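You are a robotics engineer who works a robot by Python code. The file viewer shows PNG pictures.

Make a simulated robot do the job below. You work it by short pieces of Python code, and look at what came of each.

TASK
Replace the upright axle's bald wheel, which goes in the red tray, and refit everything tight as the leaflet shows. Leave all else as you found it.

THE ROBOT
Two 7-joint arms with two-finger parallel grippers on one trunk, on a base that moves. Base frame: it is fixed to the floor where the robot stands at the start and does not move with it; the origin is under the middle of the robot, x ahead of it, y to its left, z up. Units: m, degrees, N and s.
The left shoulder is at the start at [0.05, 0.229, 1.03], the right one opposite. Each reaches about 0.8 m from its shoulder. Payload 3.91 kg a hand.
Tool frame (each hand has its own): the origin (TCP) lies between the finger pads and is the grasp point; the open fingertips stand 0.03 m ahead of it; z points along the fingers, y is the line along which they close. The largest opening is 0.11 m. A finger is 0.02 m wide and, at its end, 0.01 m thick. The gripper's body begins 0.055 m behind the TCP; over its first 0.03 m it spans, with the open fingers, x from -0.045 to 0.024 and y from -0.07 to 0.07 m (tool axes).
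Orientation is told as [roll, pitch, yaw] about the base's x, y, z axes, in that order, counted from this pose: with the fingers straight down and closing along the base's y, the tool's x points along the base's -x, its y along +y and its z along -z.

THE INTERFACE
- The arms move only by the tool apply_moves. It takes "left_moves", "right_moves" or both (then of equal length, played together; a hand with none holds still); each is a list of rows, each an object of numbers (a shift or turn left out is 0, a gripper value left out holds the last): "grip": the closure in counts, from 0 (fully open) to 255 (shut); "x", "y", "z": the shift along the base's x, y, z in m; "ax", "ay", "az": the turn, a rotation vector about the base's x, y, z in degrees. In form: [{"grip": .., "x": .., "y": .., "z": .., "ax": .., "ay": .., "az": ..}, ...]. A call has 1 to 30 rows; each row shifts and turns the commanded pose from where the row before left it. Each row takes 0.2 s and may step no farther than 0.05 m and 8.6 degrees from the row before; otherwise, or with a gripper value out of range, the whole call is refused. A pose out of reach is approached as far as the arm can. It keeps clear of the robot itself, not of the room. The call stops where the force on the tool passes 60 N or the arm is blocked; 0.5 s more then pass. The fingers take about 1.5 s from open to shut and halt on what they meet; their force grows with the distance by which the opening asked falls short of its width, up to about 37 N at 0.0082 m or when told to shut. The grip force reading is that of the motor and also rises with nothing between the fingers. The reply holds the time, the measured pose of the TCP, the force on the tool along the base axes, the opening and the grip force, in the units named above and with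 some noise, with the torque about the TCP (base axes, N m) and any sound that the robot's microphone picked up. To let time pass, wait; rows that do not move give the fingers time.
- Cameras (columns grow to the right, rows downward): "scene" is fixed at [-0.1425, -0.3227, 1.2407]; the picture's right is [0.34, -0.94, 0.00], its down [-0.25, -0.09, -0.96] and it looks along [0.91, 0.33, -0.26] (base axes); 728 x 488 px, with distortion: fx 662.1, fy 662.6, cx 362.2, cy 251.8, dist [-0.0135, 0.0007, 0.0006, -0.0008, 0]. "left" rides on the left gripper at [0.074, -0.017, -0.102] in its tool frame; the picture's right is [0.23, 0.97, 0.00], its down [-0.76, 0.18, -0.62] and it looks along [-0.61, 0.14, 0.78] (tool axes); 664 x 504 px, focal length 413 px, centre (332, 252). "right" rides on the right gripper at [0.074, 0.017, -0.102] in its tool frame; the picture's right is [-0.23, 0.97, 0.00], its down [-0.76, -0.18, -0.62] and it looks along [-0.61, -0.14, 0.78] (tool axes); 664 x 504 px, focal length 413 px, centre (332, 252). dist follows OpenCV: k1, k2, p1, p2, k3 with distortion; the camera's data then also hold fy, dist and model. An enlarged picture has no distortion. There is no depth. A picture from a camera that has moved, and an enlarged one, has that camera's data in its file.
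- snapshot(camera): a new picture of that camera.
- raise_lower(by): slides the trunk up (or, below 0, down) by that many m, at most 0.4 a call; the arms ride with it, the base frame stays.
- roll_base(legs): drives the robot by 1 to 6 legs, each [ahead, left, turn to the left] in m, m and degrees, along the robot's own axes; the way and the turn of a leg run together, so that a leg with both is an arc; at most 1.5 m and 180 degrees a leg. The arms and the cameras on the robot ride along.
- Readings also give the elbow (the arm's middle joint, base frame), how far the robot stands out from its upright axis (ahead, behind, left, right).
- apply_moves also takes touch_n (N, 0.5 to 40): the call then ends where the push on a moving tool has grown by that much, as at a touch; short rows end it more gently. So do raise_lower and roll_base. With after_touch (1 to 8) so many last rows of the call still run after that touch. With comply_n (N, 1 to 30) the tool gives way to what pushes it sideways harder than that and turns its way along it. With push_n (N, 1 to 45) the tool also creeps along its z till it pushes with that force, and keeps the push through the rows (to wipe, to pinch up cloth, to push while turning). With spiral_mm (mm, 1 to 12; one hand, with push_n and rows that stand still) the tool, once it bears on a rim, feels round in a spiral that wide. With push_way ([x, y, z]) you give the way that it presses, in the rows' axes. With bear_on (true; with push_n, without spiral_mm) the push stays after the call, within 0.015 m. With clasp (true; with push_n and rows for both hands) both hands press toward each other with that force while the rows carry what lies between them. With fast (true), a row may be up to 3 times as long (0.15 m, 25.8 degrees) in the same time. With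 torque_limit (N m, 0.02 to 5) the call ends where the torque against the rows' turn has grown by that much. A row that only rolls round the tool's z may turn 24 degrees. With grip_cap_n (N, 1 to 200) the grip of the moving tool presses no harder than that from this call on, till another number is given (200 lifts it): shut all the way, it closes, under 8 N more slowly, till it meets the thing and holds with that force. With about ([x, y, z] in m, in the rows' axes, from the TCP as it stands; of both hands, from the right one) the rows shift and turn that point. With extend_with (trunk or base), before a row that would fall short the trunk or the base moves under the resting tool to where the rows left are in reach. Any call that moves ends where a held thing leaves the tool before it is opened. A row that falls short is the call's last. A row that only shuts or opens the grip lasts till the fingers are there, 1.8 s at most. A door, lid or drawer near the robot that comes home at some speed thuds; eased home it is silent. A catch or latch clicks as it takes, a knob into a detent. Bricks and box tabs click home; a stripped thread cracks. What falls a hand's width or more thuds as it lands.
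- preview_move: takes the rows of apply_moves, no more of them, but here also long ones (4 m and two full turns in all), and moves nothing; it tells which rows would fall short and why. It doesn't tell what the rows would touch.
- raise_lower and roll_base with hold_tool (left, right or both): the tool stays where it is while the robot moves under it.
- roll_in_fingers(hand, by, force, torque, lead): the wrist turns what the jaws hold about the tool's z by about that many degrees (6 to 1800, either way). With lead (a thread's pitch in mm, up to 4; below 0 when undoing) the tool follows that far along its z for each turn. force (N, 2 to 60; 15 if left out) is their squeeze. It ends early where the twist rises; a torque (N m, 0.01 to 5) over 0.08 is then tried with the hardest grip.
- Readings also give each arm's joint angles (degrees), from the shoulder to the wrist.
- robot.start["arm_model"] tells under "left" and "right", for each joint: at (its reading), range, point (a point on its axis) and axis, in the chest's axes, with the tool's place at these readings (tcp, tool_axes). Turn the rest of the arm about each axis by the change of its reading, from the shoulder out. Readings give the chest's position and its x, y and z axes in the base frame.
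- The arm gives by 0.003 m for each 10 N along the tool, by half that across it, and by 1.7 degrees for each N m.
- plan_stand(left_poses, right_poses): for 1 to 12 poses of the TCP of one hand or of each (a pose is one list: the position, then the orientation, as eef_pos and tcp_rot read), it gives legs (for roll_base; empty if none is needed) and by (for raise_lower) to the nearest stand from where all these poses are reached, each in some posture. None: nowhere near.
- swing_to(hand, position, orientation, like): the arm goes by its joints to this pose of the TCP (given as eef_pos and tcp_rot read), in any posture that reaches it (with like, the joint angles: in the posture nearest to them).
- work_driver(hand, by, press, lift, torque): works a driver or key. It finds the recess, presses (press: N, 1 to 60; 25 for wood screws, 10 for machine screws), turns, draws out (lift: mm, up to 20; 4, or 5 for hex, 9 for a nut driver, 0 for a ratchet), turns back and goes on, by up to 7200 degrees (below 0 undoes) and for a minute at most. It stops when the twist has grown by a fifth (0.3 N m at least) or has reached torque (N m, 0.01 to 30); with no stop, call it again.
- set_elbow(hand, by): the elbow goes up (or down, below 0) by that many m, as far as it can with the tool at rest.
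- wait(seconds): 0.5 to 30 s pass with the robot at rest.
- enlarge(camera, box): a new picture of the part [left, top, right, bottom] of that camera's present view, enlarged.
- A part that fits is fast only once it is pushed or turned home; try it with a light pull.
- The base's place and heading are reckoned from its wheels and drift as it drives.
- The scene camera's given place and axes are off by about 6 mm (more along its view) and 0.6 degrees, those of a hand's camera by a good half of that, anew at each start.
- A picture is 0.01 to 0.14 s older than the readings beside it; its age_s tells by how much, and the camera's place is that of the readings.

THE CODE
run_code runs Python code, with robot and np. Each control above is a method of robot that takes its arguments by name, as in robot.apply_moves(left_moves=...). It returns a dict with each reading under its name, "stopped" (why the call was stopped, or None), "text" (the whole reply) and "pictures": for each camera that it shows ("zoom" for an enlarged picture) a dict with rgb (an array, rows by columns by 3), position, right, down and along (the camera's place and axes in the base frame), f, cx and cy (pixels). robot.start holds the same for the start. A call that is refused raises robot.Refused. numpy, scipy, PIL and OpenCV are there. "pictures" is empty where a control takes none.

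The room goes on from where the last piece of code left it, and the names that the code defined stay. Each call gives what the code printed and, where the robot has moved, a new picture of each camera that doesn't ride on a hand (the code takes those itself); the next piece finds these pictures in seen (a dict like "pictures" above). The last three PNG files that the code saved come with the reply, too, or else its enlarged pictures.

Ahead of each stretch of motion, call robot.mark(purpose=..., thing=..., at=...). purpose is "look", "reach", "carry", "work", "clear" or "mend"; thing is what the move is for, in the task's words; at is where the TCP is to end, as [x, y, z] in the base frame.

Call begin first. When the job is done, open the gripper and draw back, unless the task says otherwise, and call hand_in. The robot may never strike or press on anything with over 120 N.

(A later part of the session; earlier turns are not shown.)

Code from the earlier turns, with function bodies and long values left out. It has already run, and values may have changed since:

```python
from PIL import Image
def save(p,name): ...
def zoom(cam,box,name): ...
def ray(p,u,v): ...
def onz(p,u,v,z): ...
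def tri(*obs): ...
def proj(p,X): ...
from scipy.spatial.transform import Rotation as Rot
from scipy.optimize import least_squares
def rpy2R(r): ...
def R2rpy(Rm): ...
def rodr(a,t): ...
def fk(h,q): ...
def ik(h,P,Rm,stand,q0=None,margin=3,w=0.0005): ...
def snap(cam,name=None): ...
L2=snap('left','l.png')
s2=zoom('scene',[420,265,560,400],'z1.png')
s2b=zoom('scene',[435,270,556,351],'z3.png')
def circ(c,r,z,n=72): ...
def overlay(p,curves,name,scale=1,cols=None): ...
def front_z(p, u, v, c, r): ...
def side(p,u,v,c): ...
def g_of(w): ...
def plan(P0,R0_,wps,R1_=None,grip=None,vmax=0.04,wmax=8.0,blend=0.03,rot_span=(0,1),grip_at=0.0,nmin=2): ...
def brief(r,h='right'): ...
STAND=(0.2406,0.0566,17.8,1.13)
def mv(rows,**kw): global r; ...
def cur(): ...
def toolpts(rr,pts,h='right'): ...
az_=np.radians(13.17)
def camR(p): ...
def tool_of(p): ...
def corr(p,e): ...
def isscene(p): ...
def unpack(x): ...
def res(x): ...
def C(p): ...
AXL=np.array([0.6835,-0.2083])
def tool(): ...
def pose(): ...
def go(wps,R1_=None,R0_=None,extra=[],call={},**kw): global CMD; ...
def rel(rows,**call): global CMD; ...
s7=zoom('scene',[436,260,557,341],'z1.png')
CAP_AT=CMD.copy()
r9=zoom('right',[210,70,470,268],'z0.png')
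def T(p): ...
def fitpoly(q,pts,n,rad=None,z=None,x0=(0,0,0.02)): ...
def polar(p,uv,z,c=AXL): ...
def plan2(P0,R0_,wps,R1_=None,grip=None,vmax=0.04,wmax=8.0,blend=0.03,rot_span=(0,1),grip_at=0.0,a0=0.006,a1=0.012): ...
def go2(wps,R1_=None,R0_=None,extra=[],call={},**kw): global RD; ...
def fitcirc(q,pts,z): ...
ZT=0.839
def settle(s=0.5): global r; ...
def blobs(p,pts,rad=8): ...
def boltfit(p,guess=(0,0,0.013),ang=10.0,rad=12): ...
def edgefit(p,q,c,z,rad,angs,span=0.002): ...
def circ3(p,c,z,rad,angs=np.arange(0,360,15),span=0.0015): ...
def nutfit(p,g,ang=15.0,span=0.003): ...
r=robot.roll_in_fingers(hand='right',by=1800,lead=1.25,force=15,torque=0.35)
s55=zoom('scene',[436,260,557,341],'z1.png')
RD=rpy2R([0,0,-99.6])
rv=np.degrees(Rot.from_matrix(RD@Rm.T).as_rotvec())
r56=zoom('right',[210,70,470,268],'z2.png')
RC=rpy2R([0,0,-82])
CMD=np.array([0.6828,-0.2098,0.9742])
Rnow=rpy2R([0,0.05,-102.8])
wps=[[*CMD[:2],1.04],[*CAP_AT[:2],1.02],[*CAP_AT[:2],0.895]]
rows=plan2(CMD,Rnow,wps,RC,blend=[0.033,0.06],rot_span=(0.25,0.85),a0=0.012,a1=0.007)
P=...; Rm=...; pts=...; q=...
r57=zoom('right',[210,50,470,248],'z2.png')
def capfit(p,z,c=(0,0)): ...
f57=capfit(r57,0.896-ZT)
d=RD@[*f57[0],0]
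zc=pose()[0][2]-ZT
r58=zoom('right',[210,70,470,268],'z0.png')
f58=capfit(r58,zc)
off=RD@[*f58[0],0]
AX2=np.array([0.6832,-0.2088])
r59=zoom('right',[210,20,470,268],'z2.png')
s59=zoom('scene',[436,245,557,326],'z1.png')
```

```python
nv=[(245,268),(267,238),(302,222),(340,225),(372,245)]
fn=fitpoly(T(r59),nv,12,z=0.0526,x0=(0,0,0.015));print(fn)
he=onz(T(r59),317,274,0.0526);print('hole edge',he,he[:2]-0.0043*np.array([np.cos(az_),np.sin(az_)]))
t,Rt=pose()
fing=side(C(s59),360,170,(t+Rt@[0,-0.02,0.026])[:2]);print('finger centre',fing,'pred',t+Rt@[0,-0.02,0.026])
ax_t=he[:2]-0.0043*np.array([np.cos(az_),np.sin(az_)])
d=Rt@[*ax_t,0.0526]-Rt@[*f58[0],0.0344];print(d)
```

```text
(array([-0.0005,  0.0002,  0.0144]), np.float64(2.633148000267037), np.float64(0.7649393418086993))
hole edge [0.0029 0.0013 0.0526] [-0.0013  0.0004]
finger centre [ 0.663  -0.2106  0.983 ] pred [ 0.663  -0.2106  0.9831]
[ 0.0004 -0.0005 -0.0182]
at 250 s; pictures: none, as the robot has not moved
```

```python
robot.mark(purpose='carry',thing="cap",at=[*AXL,0.992])
rel([dict(x=0.0003,y=-0.0003,z=-0.003),dict(z=-0.002)]+[dict(z=-0.0015)]*10,touch_n=6)
r60=zoom('right',[210,70,470,268],'z2.png')
s60=zoom('scene',[436,245,557,326],'z1.png')
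```

```text
t 253.2 pos [0.6834, -0.2088, 0.9936] rot [-0.1, 0.2, -82.0] F [-0.2, -0.3, 1.4] T [0.01, -0.02, -0.01] w 0.019 gf 37.1 q [75.1, 87.0, -64.2, 121.0, -84.8, 99.7, -45.9] stopped stopped in row 12 (right hand): the force on the tool changed by as much as was asked; the commanded pose now lies on the row's line, as far along as the tool got
   > right joints allow a turn about the tool's z of: [210.0, -120.0]
   > stopped in row 12 (right hand): the force on the tool changed by as much as was asked; the commanded pose now lies on the row's line, as far along as the tool got
   cmd [ 0.6834 -0.2085  0.988 ] meas [ 0.6837 -0.2089  0.9938] [ -0.1235   0.1616 -81.9225]
at 253 s; pictures: scene, z2.png, z1.png
```

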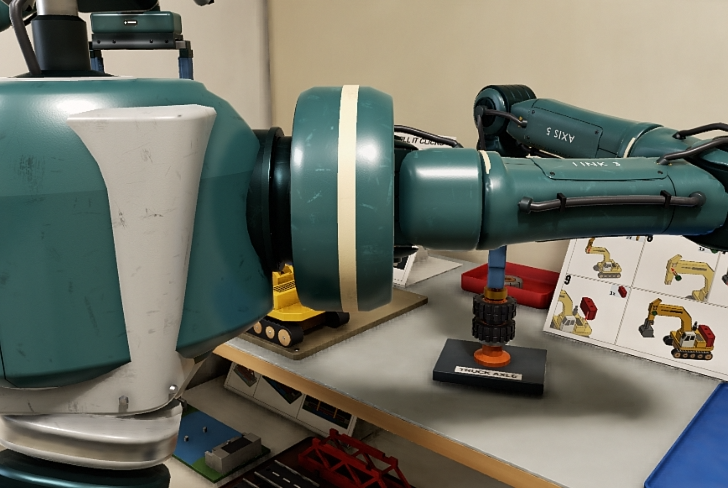

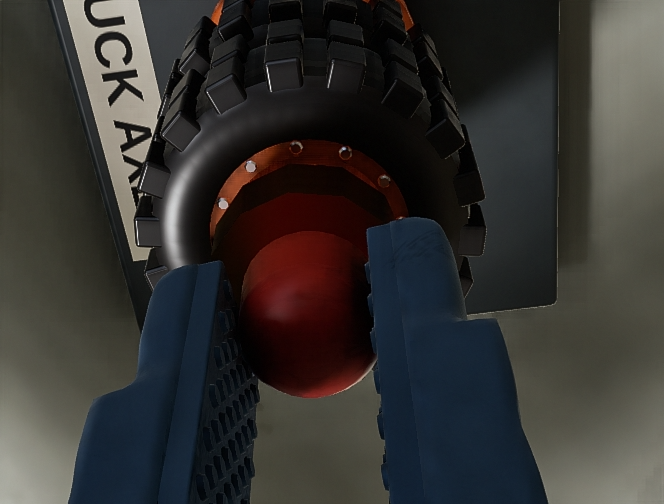

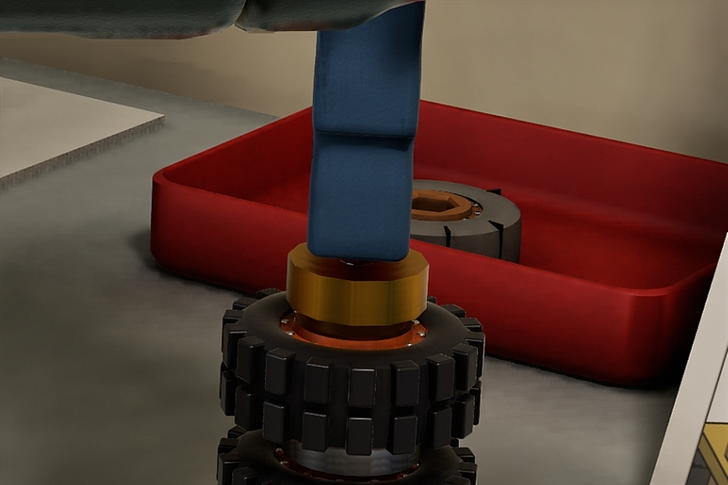

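```python
robot.mark(purpose='work',thing="cap",at=[*AXL,0.9918])
rel([dict(z=-0.0015)]*7,touch_n=20)
r61=zoom('right',[210,70,470,268],'z2.png')
s61=zoom('scene',[436,245,557,326],'z1.png')
```

```text
t 254.8 pos [0.6831, -0.2082, 0.9925] rot [0.1, 0.2, -82.0] F [-0.9, -1.4, 18.4] T [-0.04, 0.12, 0.02] w 0.019 gf 36.9 q [74.7, 87.2, -64.2, 121.1, -85.1, 99.2, -46.0] stopped None
   > right joints allow a turn about the tool's z of: [210.0, -120.0]
   > heard: snap
   cmd [ 0.6837 -0.2089  0.9833] meas [ 0.683  -0.2088  0.9923] [  0.093    0.1802 -81.9503]
at 255 s; pictures: scene, z2.png, z1.png
```

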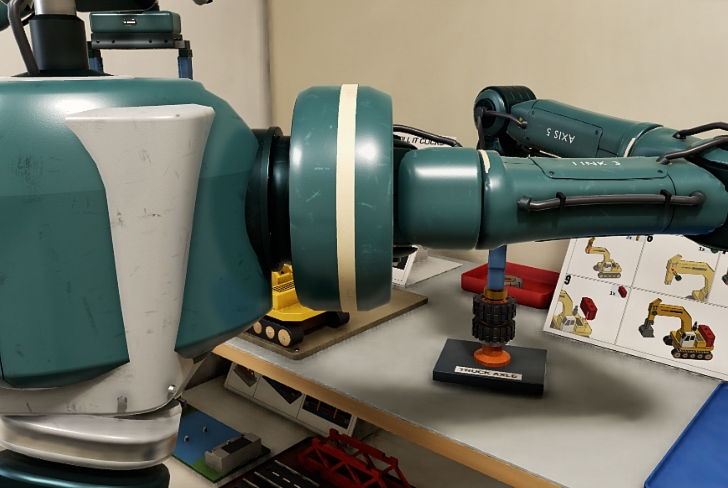

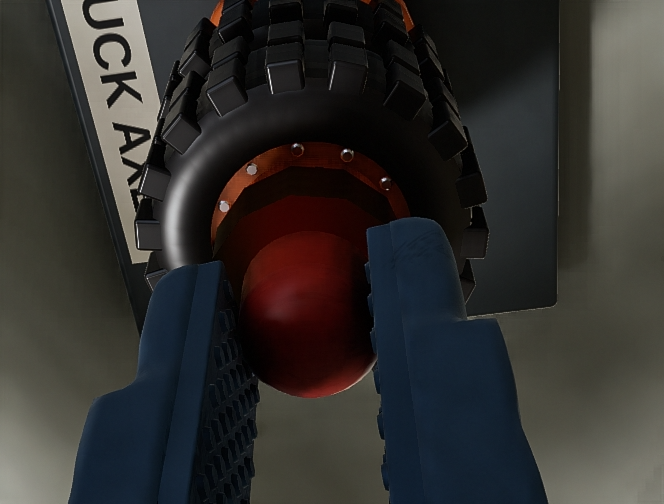

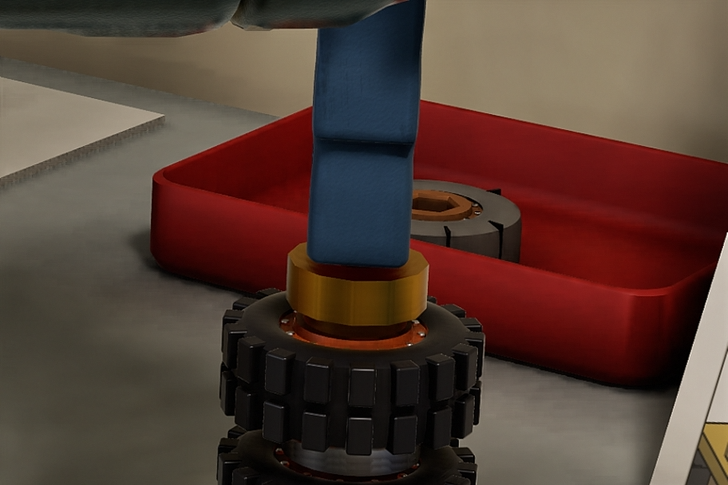

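```python
robot.mark(purpose='work',thing="cap",at=[*AXL,0.993])
rel([dict(z=0.002),dict(z=0.002),dict(z=0.0016),dict(),dict()])
F=r['right_force'][2]
k=0.0056/(18.4-F);print('compliance',k)
if F>-1.5:
    dz=min((F+2.5)*min(k,0.0005),0.005)
    rel([dict(z=dz/2),dict(z=dz/2),dict(),dict()])
s62=zoom('scene',[436,245,557,326],'z1.png')
```

```text
t 255.9 pos [0.6832, -0.2083, 0.9925] rot [0.0, 0.3, -81.9] F [-1.2, 1.1, 7.2] T [0.03, 0.03, 0.0] w 0.019 gf 37.2 q [74.7, 87.3, -64.1, 121.1, -84.8, 99.3, -46.1] stopped None
   > right joints allow a turn about the tool's z of: [210.0, -120.0]
   cmd [ 0.6837 -0.2089  0.9889] meas [ 0.6826 -0.2081  0.9926] [ -0.048    0.2742 -81.8783]
compliance 0.0005
t 256.8 pos [0.6833, -0.2083, 0.9925] rot [-0.3, 0.3, -82.0] F [-0.5, 3.1, -5.1] T [0.09, 0.01, -0.03] w 0.019 gf 37.7 q [74.7, 87.2, -64.0, 121.0, -84.6, 99.5, -46.1] stopped None
   > right joints allow a turn about the tool's z of: [210.0, -120.0]
   cmd [ 0.6837 -0.2089  0.9938] meas [ 0.6835 -0.2083  0.9922] [ -0.259    0.3147 -81.9015]
at 257 s; pictures: scene, z1.png
```

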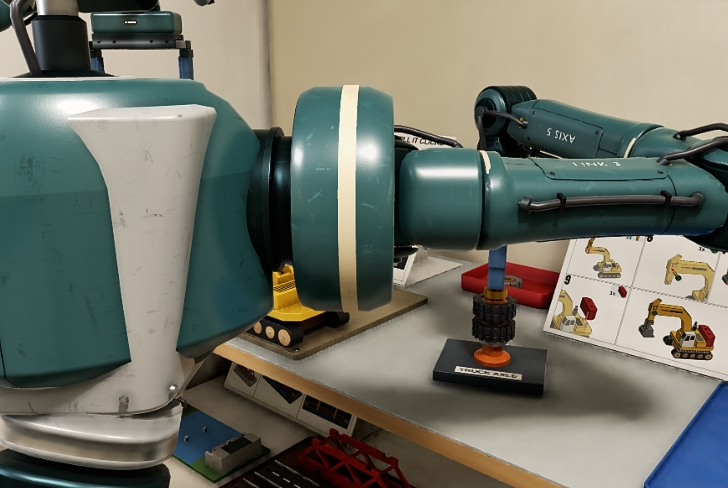

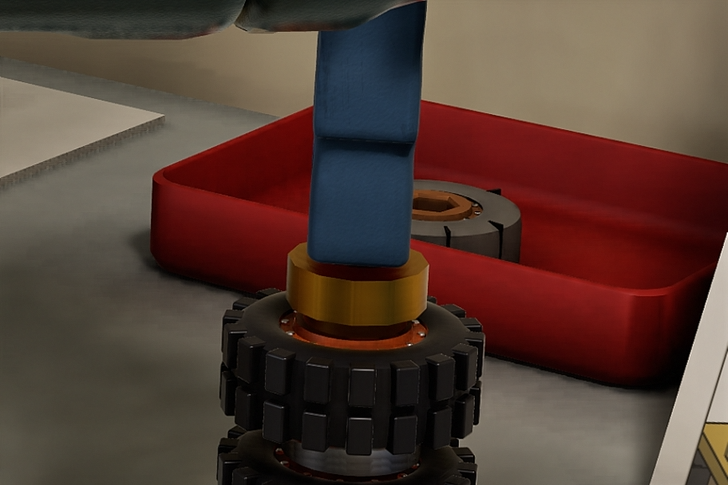

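```python
robot.mark(purpose='clear',thing="cap",at=[0.683,-0.208,1.11])
rel([dict(z=-0.0015,grip=g_of(0.05)),dict(grip=g_of(0.05))])
go2([[*CMD[:2],1.11]],grip=0,grip_at=0.15,a0=0.01,a1=0.01)
s63=zoom('scene',[435,270,556,351],'z0.png')
s64=zoom('scene',[420,265,560,400],'z0.png')
R63=snap('right','r.png')
Image.fromarray(np.vstack([np.hstack([s2b['rgb'],s63['rgb']]),np.hstack([s2['rgb'],s64['rgb']])]).astype('uint8')).save('z1.png')
L63=snap('left')
Image.fromarray(np.hstack([L2['rgb'],L63['rgb']]).astype('uint8')).save('z2.png')
```

```text
t 257.8 pos [0.6834, -0.2081, 0.9928] rot [-0.2, -0.1, -81.9] F [-0.5, -0.3, -0.6] T [0.03, -0.01, 0.0] w 0.0499 gf 0.1 q [74.7, 87.0, -64.0, 121.2, -85.1, 99.8, -45.8] stopped None
   > right joints allow a turn about the tool's z of: [210.0, -120.0]
   cmd [ 0.6837 -0.2089  0.9923] meas [ 0.6828 -0.2088  0.993 ] [ -0.2211  -0.1196 -81.9014]
t 259.7 pos [0.6838, -0.2081, 1.1101] rot [-0.1, -0.1, -81.9] F [0.1, 0.2, 0.1] T [0.0, -0.03, 0.01] w 0.1102 gf 0.1 q [120.3, 80.0, -90.0, 112.5, -72.6, 115.4, -43.9] stopped None
   > right joints allow a turn about the tool's z of: [210.0, -120.0]
   cmd [ 0.6837 -0.2089  1.11  ] meas [ 0.684  -0.2082  1.1102] [ -0.099   -0.073  -81.8723]
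at 260 s; pictures: scene, r.png, z1.png, z2.png
```

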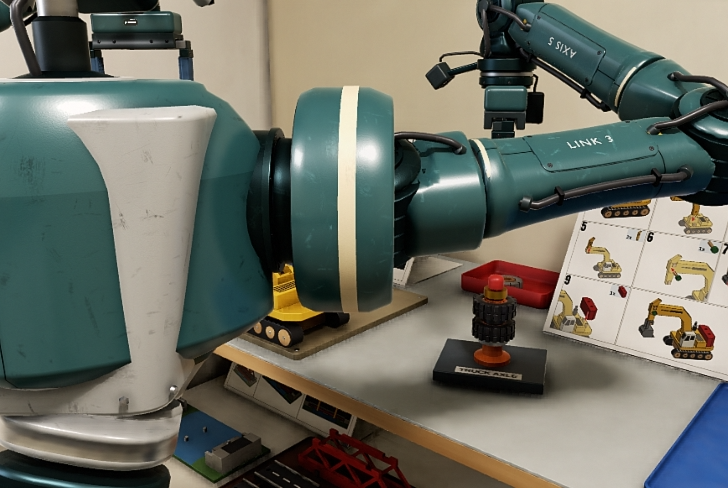

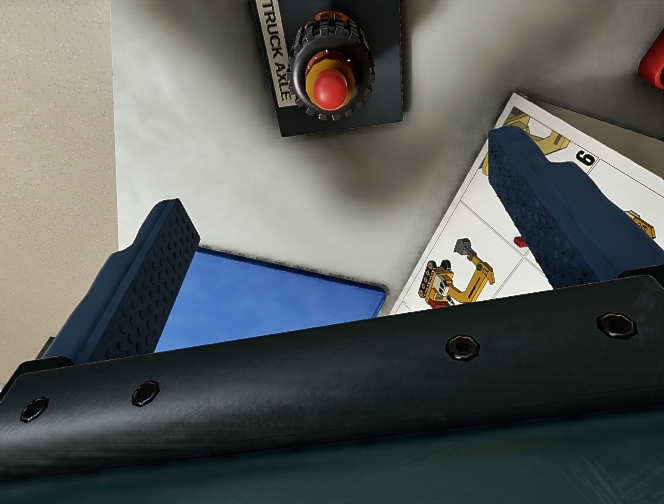

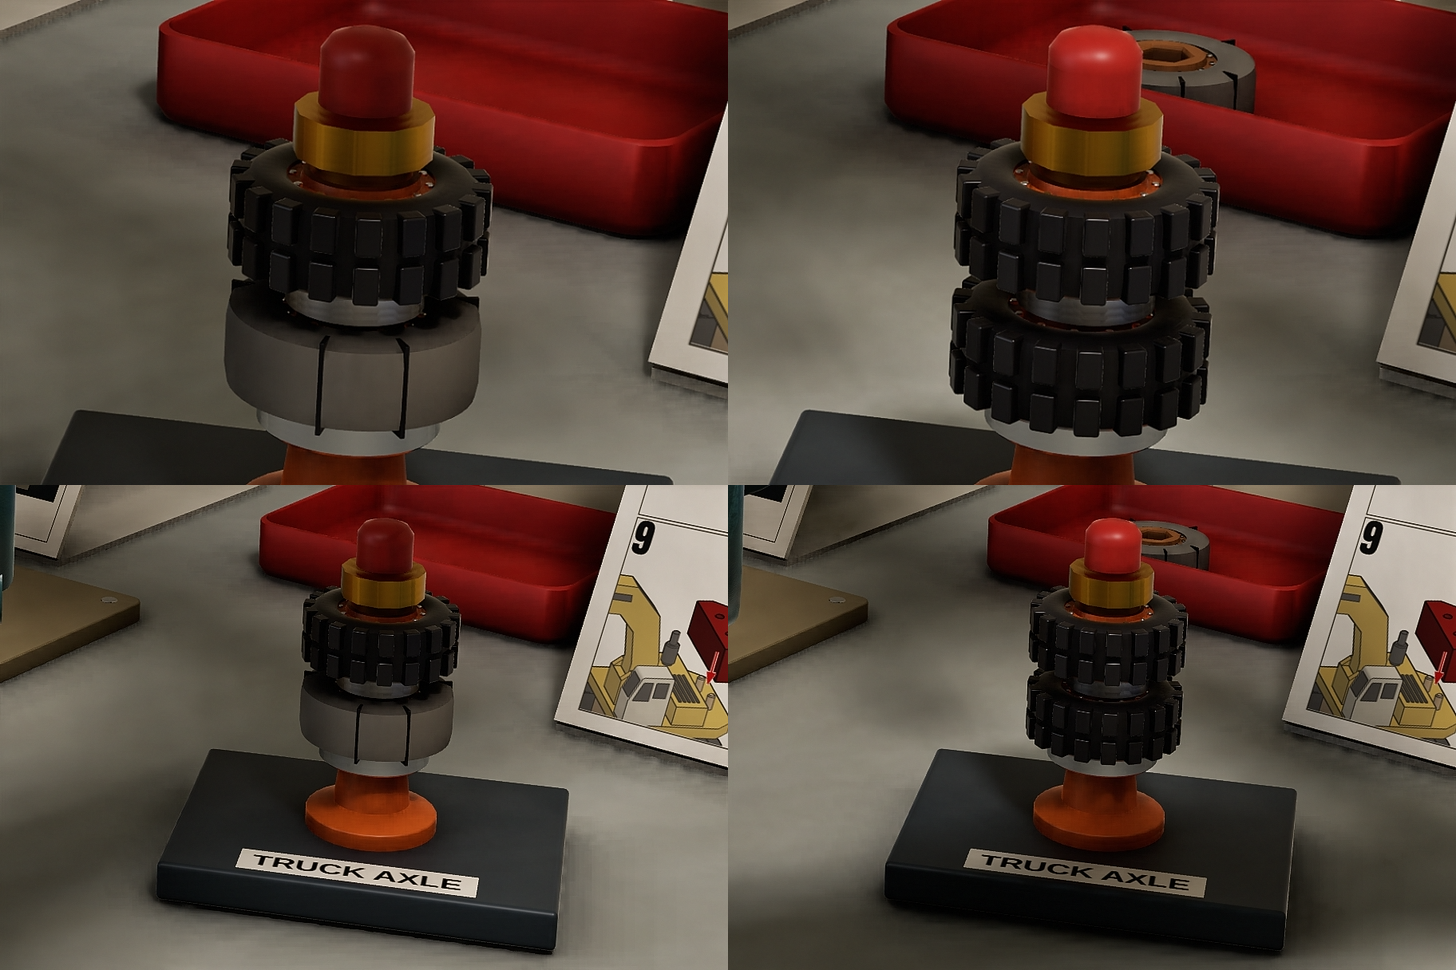

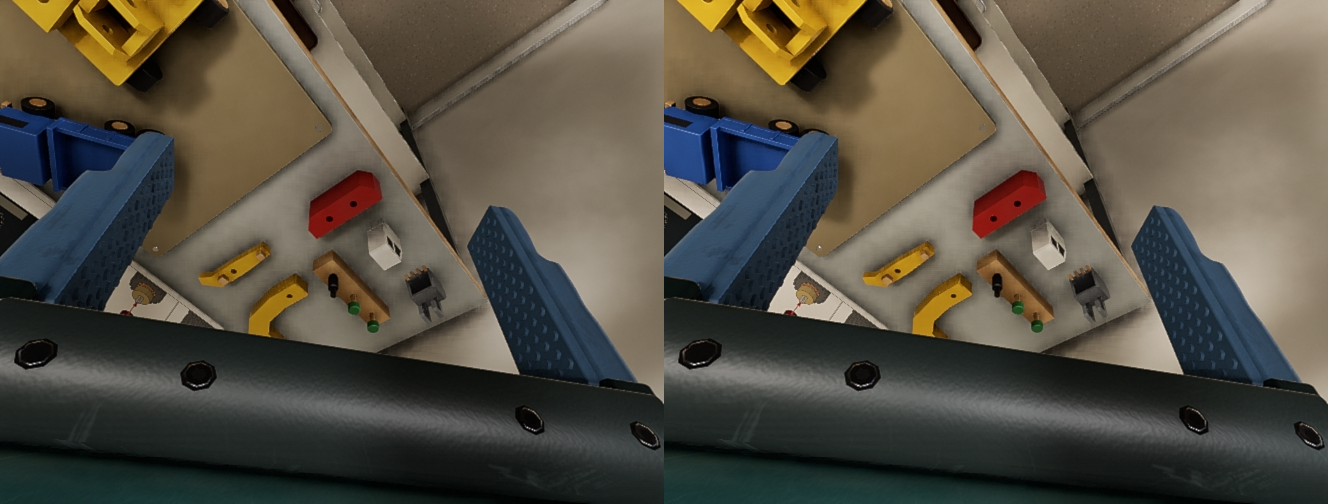

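Request:
hand_in()

```text
Handed in.
```

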